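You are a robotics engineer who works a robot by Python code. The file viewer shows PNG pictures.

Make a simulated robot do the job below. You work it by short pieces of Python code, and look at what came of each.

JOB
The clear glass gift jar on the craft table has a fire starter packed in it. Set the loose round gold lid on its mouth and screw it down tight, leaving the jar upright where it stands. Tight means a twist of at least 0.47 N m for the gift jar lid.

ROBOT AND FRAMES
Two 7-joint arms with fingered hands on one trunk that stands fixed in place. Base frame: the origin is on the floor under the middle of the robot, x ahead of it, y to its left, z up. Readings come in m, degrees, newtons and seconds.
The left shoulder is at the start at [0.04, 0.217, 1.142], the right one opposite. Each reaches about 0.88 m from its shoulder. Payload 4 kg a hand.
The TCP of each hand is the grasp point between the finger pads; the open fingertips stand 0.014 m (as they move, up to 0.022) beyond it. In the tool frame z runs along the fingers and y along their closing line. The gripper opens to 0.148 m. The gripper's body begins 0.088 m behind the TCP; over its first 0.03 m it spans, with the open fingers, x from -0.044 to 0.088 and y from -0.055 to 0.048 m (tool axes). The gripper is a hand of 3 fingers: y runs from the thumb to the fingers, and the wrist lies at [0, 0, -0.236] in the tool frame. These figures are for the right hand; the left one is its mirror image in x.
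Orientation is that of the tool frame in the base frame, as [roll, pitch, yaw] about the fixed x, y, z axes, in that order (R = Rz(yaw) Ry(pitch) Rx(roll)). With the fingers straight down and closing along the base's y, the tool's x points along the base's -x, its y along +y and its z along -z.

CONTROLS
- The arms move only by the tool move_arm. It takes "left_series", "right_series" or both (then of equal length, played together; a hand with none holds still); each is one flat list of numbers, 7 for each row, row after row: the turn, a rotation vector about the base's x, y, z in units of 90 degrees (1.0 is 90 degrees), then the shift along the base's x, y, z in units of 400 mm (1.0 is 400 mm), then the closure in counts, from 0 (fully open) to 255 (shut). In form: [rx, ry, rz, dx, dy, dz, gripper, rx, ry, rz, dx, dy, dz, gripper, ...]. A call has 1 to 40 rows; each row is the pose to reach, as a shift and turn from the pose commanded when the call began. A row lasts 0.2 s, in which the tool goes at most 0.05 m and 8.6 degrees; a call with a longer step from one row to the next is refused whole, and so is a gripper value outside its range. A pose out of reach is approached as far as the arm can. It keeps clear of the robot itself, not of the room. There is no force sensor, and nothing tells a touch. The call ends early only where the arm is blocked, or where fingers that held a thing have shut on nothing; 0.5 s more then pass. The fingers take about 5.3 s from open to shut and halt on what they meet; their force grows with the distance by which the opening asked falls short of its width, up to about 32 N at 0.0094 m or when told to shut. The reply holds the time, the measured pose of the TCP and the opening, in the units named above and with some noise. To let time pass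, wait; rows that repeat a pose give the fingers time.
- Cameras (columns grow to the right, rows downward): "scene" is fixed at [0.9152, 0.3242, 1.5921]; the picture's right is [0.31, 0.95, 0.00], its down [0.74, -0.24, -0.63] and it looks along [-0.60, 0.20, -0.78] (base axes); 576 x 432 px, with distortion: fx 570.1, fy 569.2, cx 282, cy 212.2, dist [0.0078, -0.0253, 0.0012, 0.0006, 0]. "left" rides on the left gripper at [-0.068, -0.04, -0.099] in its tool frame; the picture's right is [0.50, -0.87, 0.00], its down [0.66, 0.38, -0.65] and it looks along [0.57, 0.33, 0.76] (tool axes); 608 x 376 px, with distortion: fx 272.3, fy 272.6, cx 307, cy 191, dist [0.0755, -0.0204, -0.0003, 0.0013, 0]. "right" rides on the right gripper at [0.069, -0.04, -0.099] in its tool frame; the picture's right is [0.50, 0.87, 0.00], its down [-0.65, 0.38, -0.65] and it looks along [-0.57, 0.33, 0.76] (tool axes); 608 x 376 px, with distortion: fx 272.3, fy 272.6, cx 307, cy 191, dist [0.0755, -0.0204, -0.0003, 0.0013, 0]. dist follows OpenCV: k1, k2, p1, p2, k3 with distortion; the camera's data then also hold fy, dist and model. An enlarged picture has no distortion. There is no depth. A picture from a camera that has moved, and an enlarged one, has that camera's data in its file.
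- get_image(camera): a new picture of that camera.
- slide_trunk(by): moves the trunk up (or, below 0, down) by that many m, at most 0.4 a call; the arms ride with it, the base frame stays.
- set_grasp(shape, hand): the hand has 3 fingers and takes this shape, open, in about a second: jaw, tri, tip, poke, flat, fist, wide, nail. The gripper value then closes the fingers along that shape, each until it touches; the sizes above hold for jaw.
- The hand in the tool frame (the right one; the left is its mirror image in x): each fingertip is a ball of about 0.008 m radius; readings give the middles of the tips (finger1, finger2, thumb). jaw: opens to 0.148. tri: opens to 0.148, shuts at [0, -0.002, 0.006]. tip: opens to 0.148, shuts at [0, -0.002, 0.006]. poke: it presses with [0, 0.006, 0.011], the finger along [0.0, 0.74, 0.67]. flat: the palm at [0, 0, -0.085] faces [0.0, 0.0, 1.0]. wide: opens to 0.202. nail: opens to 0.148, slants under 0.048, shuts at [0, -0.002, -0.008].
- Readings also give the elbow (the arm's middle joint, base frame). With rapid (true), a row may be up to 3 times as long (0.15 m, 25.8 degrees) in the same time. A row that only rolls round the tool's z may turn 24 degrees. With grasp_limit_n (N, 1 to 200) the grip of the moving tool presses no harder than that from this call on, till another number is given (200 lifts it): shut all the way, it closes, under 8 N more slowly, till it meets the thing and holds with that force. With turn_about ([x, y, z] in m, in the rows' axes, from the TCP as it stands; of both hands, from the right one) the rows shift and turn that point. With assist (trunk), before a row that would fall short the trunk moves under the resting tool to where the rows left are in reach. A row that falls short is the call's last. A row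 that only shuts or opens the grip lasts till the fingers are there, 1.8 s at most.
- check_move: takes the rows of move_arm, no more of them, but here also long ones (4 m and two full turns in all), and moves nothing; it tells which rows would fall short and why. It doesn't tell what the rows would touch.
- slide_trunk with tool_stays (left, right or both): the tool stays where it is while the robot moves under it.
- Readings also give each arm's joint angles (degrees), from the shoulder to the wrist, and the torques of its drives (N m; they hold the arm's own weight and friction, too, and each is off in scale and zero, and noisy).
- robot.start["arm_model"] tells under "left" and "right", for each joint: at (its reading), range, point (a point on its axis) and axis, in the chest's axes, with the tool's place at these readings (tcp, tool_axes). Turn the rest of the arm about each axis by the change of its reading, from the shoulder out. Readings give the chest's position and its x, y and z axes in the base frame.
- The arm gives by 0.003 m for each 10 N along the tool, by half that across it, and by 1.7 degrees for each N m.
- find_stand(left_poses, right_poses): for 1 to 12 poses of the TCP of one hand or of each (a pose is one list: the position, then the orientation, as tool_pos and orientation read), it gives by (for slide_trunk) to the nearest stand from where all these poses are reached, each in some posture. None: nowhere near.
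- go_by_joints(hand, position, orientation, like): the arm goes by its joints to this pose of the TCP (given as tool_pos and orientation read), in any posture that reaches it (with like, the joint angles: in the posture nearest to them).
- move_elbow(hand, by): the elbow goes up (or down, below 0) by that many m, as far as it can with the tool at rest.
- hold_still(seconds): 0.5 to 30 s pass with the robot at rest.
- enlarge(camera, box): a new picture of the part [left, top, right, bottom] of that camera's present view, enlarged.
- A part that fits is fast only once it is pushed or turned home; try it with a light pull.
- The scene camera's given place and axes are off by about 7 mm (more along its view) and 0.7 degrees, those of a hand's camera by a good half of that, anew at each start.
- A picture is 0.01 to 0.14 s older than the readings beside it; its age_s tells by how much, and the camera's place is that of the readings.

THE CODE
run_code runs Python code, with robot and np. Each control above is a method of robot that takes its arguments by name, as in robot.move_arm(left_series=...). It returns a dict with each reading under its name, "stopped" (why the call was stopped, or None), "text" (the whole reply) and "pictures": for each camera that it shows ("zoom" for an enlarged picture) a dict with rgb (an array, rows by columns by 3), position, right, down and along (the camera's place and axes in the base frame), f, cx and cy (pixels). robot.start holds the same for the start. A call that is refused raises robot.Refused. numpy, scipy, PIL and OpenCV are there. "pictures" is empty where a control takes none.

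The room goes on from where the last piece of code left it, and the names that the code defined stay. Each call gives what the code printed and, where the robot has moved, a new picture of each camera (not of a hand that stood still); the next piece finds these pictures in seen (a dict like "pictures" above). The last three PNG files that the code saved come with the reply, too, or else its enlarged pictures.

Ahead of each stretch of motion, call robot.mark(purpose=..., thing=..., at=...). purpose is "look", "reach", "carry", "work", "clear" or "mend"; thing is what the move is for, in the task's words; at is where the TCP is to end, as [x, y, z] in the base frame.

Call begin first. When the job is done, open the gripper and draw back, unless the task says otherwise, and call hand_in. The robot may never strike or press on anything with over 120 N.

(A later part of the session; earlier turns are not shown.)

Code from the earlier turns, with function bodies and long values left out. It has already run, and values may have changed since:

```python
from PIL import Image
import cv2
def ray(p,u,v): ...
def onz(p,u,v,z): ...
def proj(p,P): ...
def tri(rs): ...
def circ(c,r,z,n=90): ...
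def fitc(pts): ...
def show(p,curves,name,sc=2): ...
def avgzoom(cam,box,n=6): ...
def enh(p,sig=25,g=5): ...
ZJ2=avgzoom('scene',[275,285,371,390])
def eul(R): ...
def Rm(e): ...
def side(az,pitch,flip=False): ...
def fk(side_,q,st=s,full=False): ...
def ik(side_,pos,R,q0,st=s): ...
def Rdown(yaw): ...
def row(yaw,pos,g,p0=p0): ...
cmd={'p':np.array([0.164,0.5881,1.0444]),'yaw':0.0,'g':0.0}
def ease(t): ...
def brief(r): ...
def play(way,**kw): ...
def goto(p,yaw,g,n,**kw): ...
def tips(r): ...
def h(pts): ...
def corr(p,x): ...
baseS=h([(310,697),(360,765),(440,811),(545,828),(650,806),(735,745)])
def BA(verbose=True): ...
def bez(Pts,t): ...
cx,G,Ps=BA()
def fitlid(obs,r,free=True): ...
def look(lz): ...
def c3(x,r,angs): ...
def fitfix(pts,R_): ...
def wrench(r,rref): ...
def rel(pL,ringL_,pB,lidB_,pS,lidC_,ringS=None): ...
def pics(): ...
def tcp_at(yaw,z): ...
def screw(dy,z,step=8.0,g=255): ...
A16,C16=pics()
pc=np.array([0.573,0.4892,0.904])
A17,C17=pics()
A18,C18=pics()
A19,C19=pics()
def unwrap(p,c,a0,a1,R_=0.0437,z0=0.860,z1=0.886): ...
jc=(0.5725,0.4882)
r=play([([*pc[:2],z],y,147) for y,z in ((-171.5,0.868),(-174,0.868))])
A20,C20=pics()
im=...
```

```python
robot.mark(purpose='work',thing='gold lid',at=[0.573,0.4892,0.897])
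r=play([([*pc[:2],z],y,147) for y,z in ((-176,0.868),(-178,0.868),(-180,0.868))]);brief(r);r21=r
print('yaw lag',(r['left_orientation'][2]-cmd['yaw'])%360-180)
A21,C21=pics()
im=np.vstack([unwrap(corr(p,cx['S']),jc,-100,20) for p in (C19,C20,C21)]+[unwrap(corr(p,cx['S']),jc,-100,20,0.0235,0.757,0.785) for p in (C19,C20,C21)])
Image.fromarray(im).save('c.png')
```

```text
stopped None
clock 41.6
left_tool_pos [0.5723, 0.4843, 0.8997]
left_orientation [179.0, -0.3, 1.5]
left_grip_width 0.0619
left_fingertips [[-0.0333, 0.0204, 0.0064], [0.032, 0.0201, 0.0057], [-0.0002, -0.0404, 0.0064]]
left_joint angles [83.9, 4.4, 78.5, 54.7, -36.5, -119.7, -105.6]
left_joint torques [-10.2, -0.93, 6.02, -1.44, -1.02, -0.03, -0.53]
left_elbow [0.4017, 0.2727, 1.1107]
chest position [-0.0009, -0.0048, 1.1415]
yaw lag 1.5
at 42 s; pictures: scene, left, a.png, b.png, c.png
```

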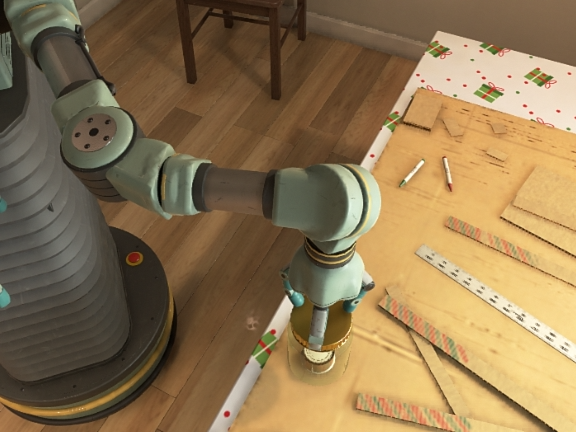

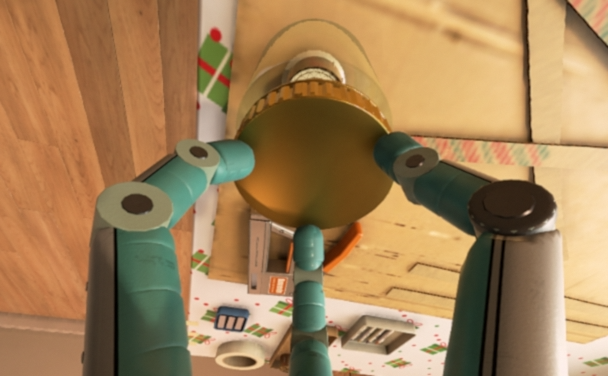

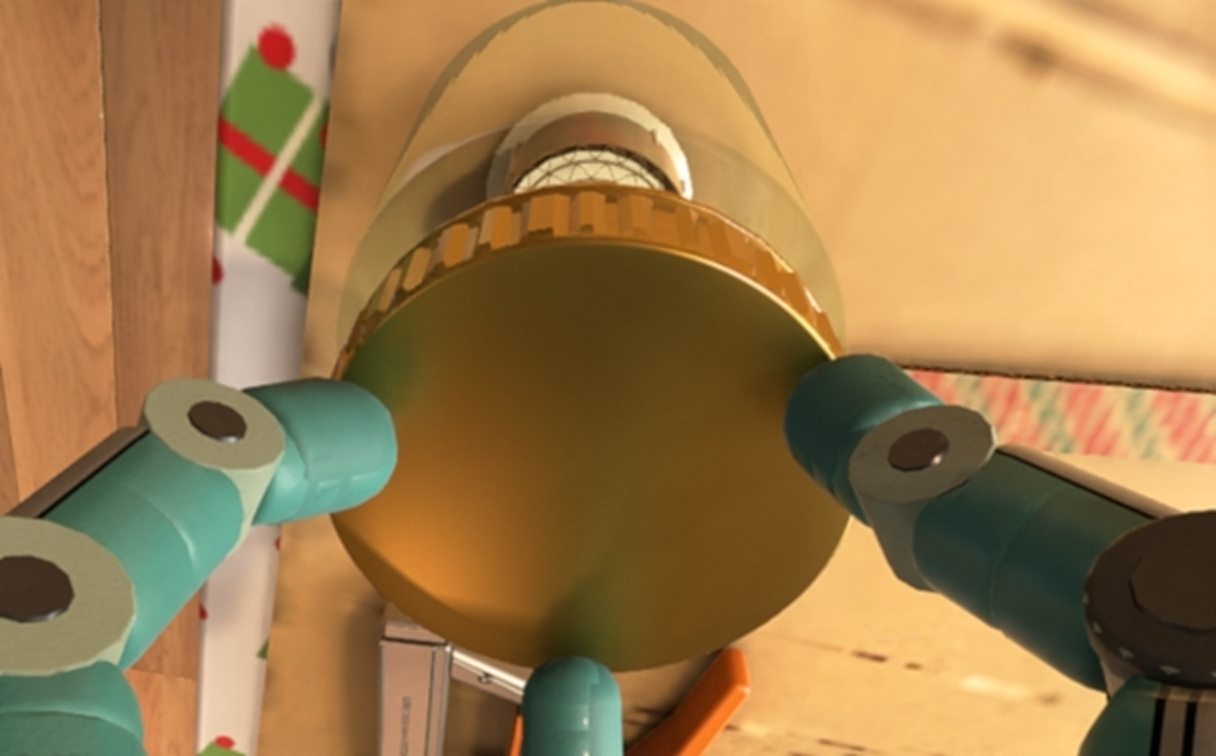

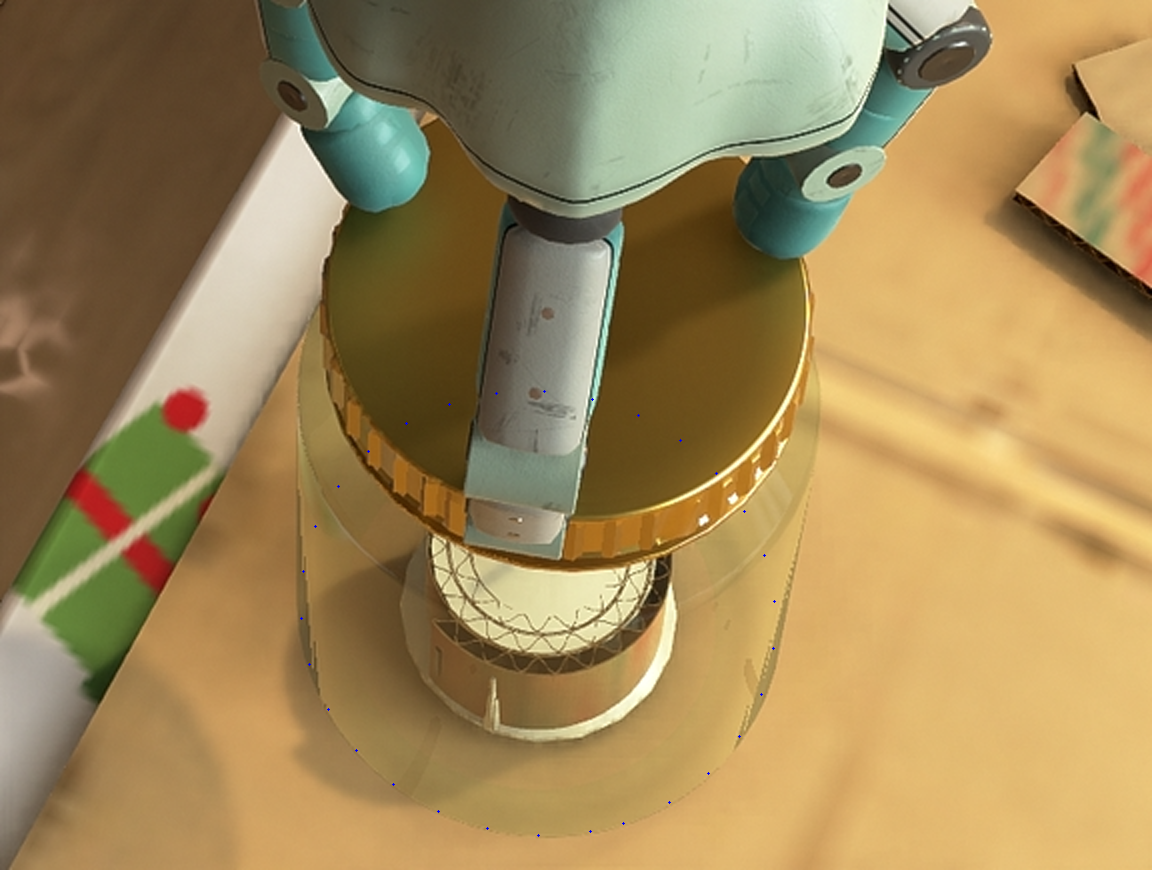

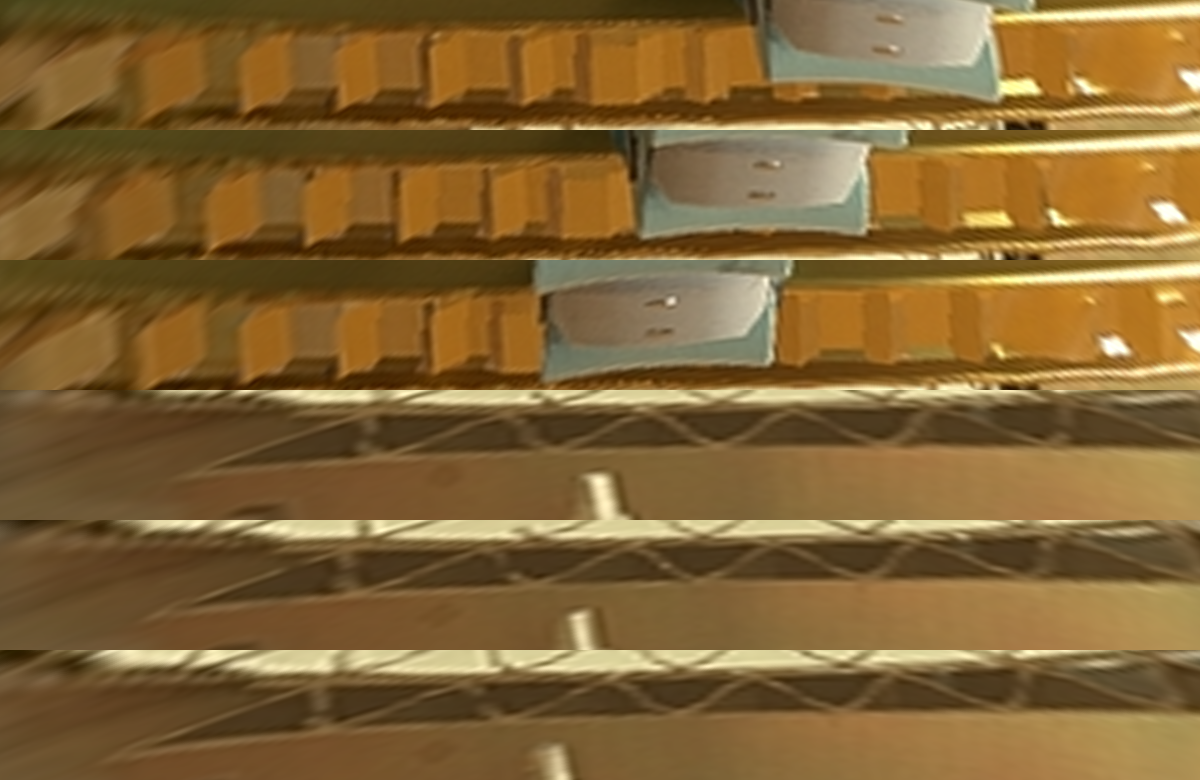

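```python
pe=np.array([0.48,0.47,1.04])
robot.mark(purpose='clear',thing='gold lid',at=list(map(float,pe)))
way=[([*pc[:2],z],y,g) for y,z,g in ((-179.5,0.874,147),(-178.5,0.883,147),(-178,0.893,147),(-178,0.903,147),(-178,0.918,147))]
p1=np.array([*pc[:2],0.918]);n=8
for i in range(1,n+1):
    t=np.sin(i/n*np.pi/2);way.append((bez([p1,p1+[0,0,0.06],pe],t),-178,147*(1-i/n)))
way.append((pe,-178,0))
r=play(way);brief(r)
F=avgzoom('scene',[275,285,371,390],3)
show(F,[],'a.png');show(ZJ2,[],'b.png')
im=np.vstack([unwrap(corr(p,cx['S']),jc,-100,20) for p in (C17,C21,F)]+[unwrap(corr(p,cx['S']),jc,-100,20,0.0235,0.757,0.785) for p in (ZJ2,C17,C21,F)])
Image.fromarray(im).save('c.png')
```

```text
stopped None
clock 45.1
left_tool_pos [0.4788, 0.4692, 1.0405]
left_orientation [179.9, -0.1, 1.8]
left_grip_width 0.1468
left_fingertips [[-0.0707, 0.0416, 0.0053], [0.0718, 0.0409, 0.0058], [0.0002, -0.0815, 0.0063]]
left_joint angles [96.2, -5.2, 72.6, 84.8, -41.6, -138.6, -116.5]
left_joint torques [17.86, -2.21, -5.82, -0.58, -0.03, -0.08, 0.2]
left_elbow [0.4029, 0.2111, 1.1894]
chest position [0.006, 0.002, 1.1423]
at 45 s; pictures: scene, right, left, a.png, b.png, c.png
```

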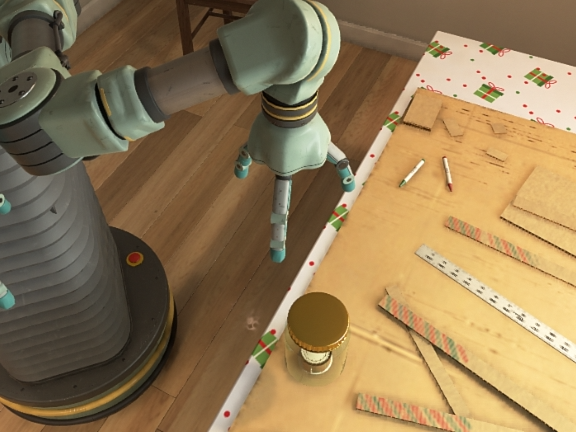

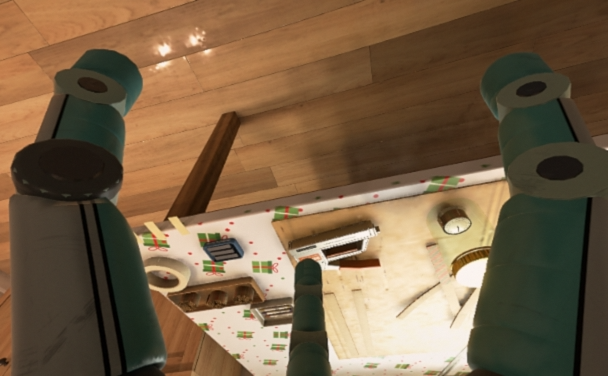

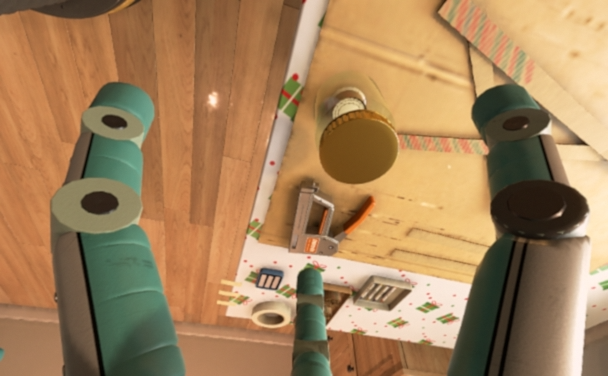

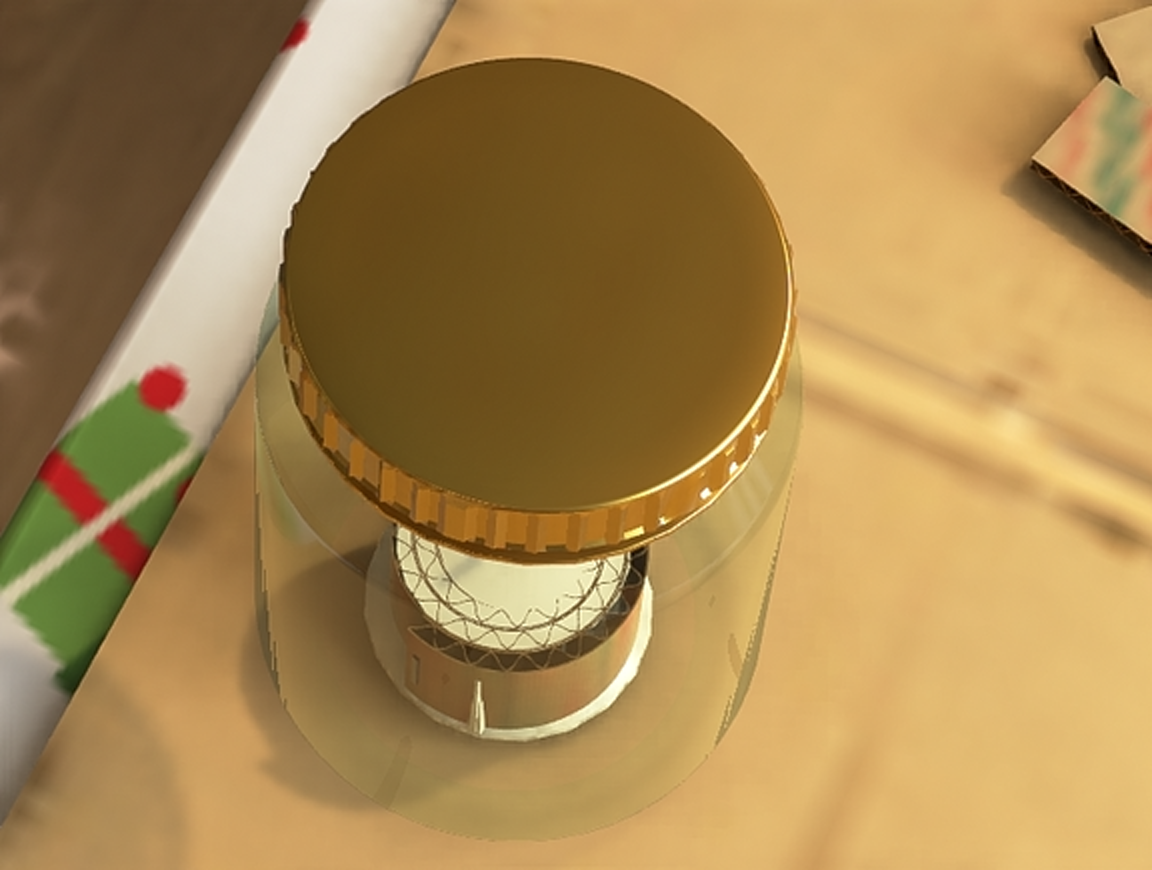

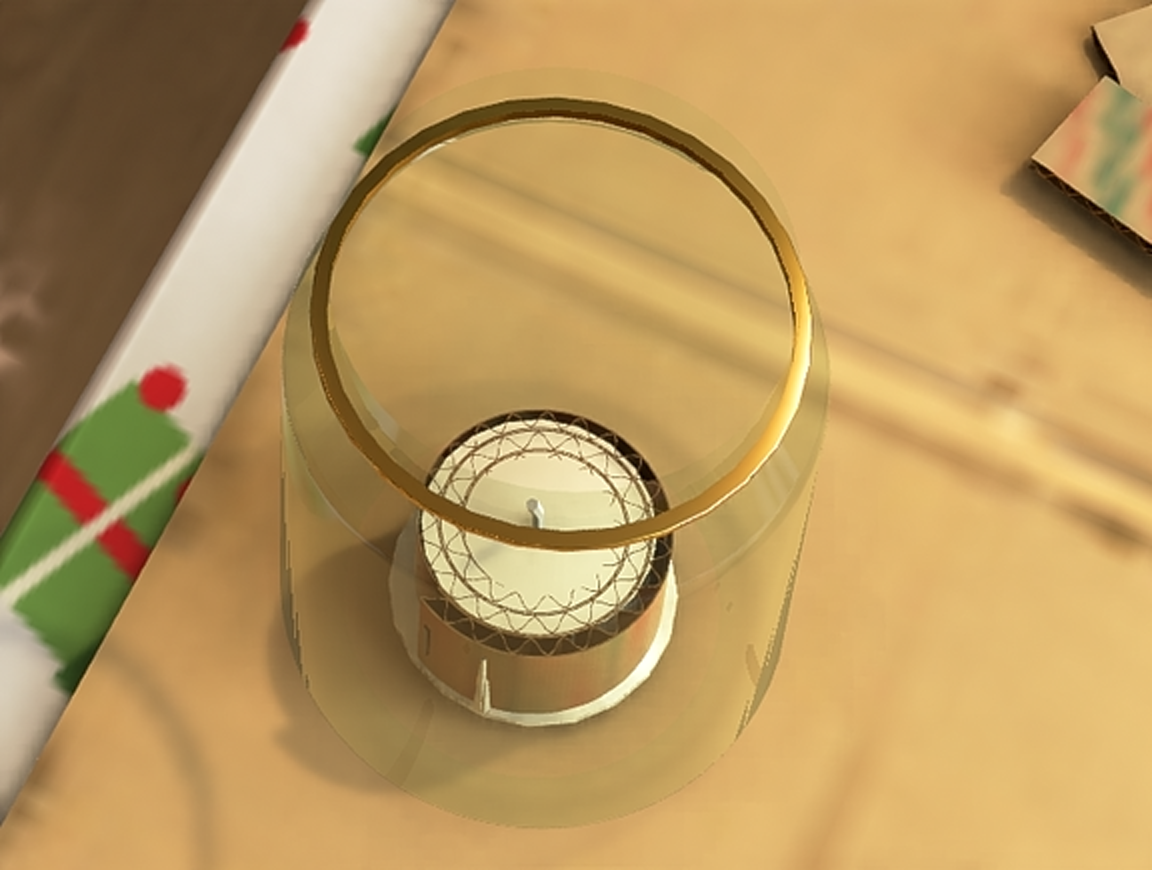

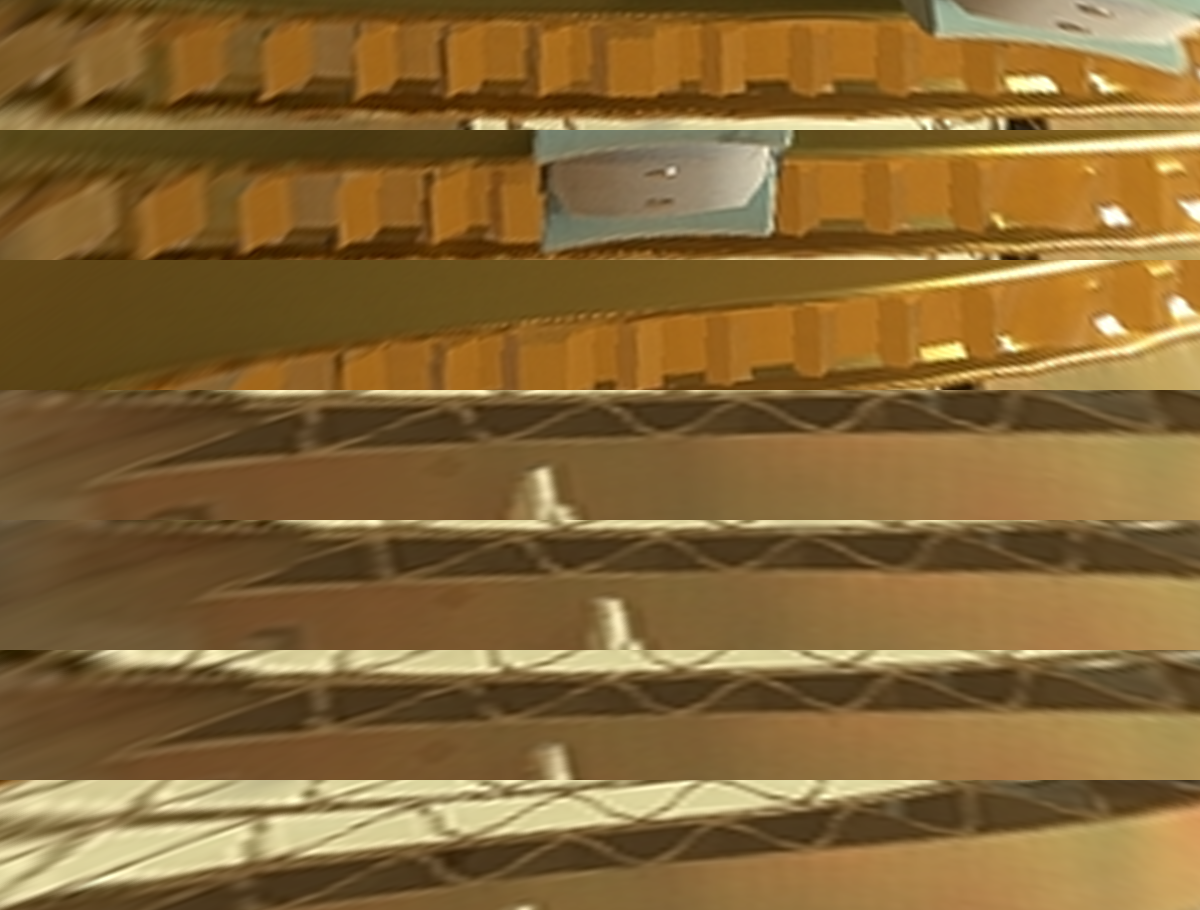

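```python
bF=h([(285,708),(335,778),(415,824),(520,841),(625,819),(710,757)])
cF=fitfix([onz(corr(F,cx['S']),u,v,G['tz']) for u,v in bF],G['br']);c0=fitfix([onz(corr(ZJ2,cx['S']),u,v,G['tz']) for u,v in baseS],G['br'])
print(c0,cF,np.linalg.norm(cF-c0))
L=[(C17,(0.5725,0.4882)),(C21,(0.5735,0.4873)),(F,cF)]
im=np.vstack([unwrap(corr(p,cx['S']),c,-100,20) for p,c in L]+[unwrap(corr(p,cx['S']),c,-100,20,0.0235,0.757,0.785) for p,c in L+[(ZJ2,c0)]])
Image.fromarray(im).save('c.png')
show(robot.enlarge(camera='right',box=[425,195,505,295])['pictures']['zoom'],[],'a.png')
```

```text
[0.5729 0.4872] [0.5737 0.482 ] 0.005261178575186403
at 45 s; pictures: c.png, a.png
```

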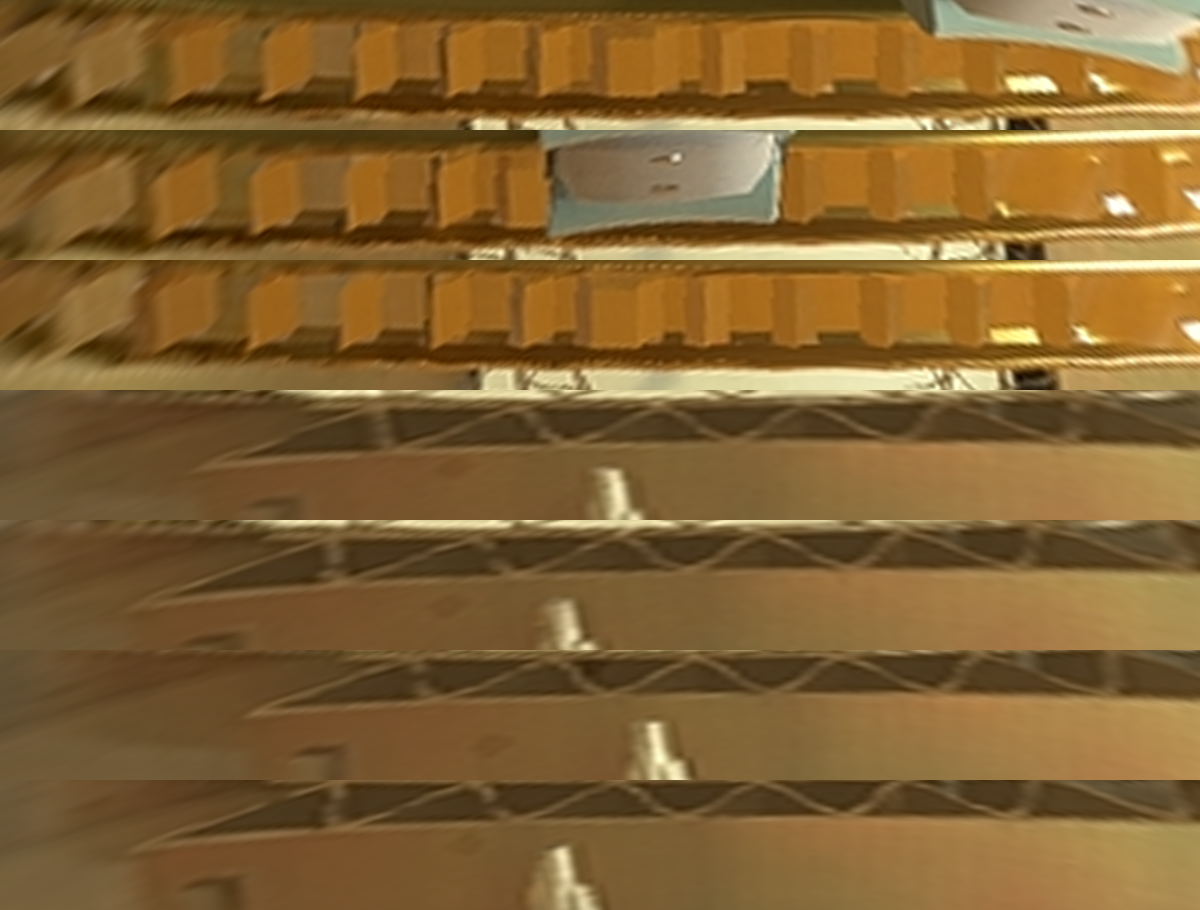

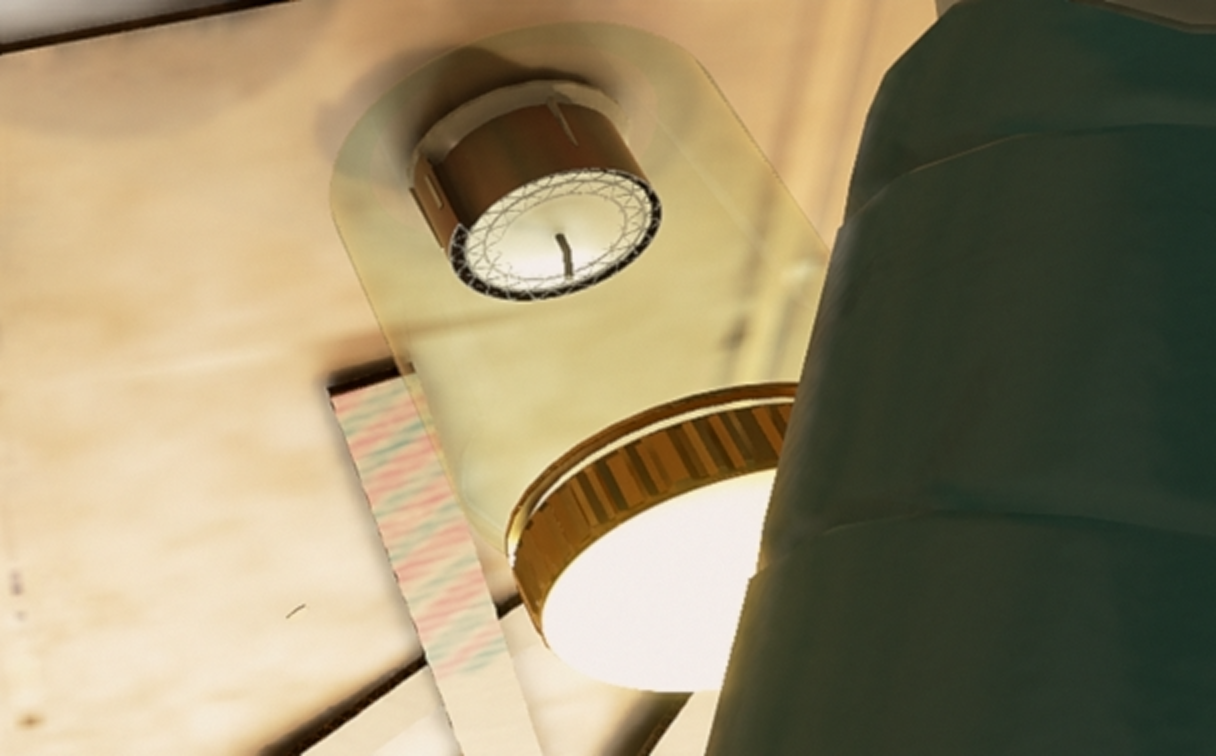

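Request:
hand_in()

```text
Handed in.
```

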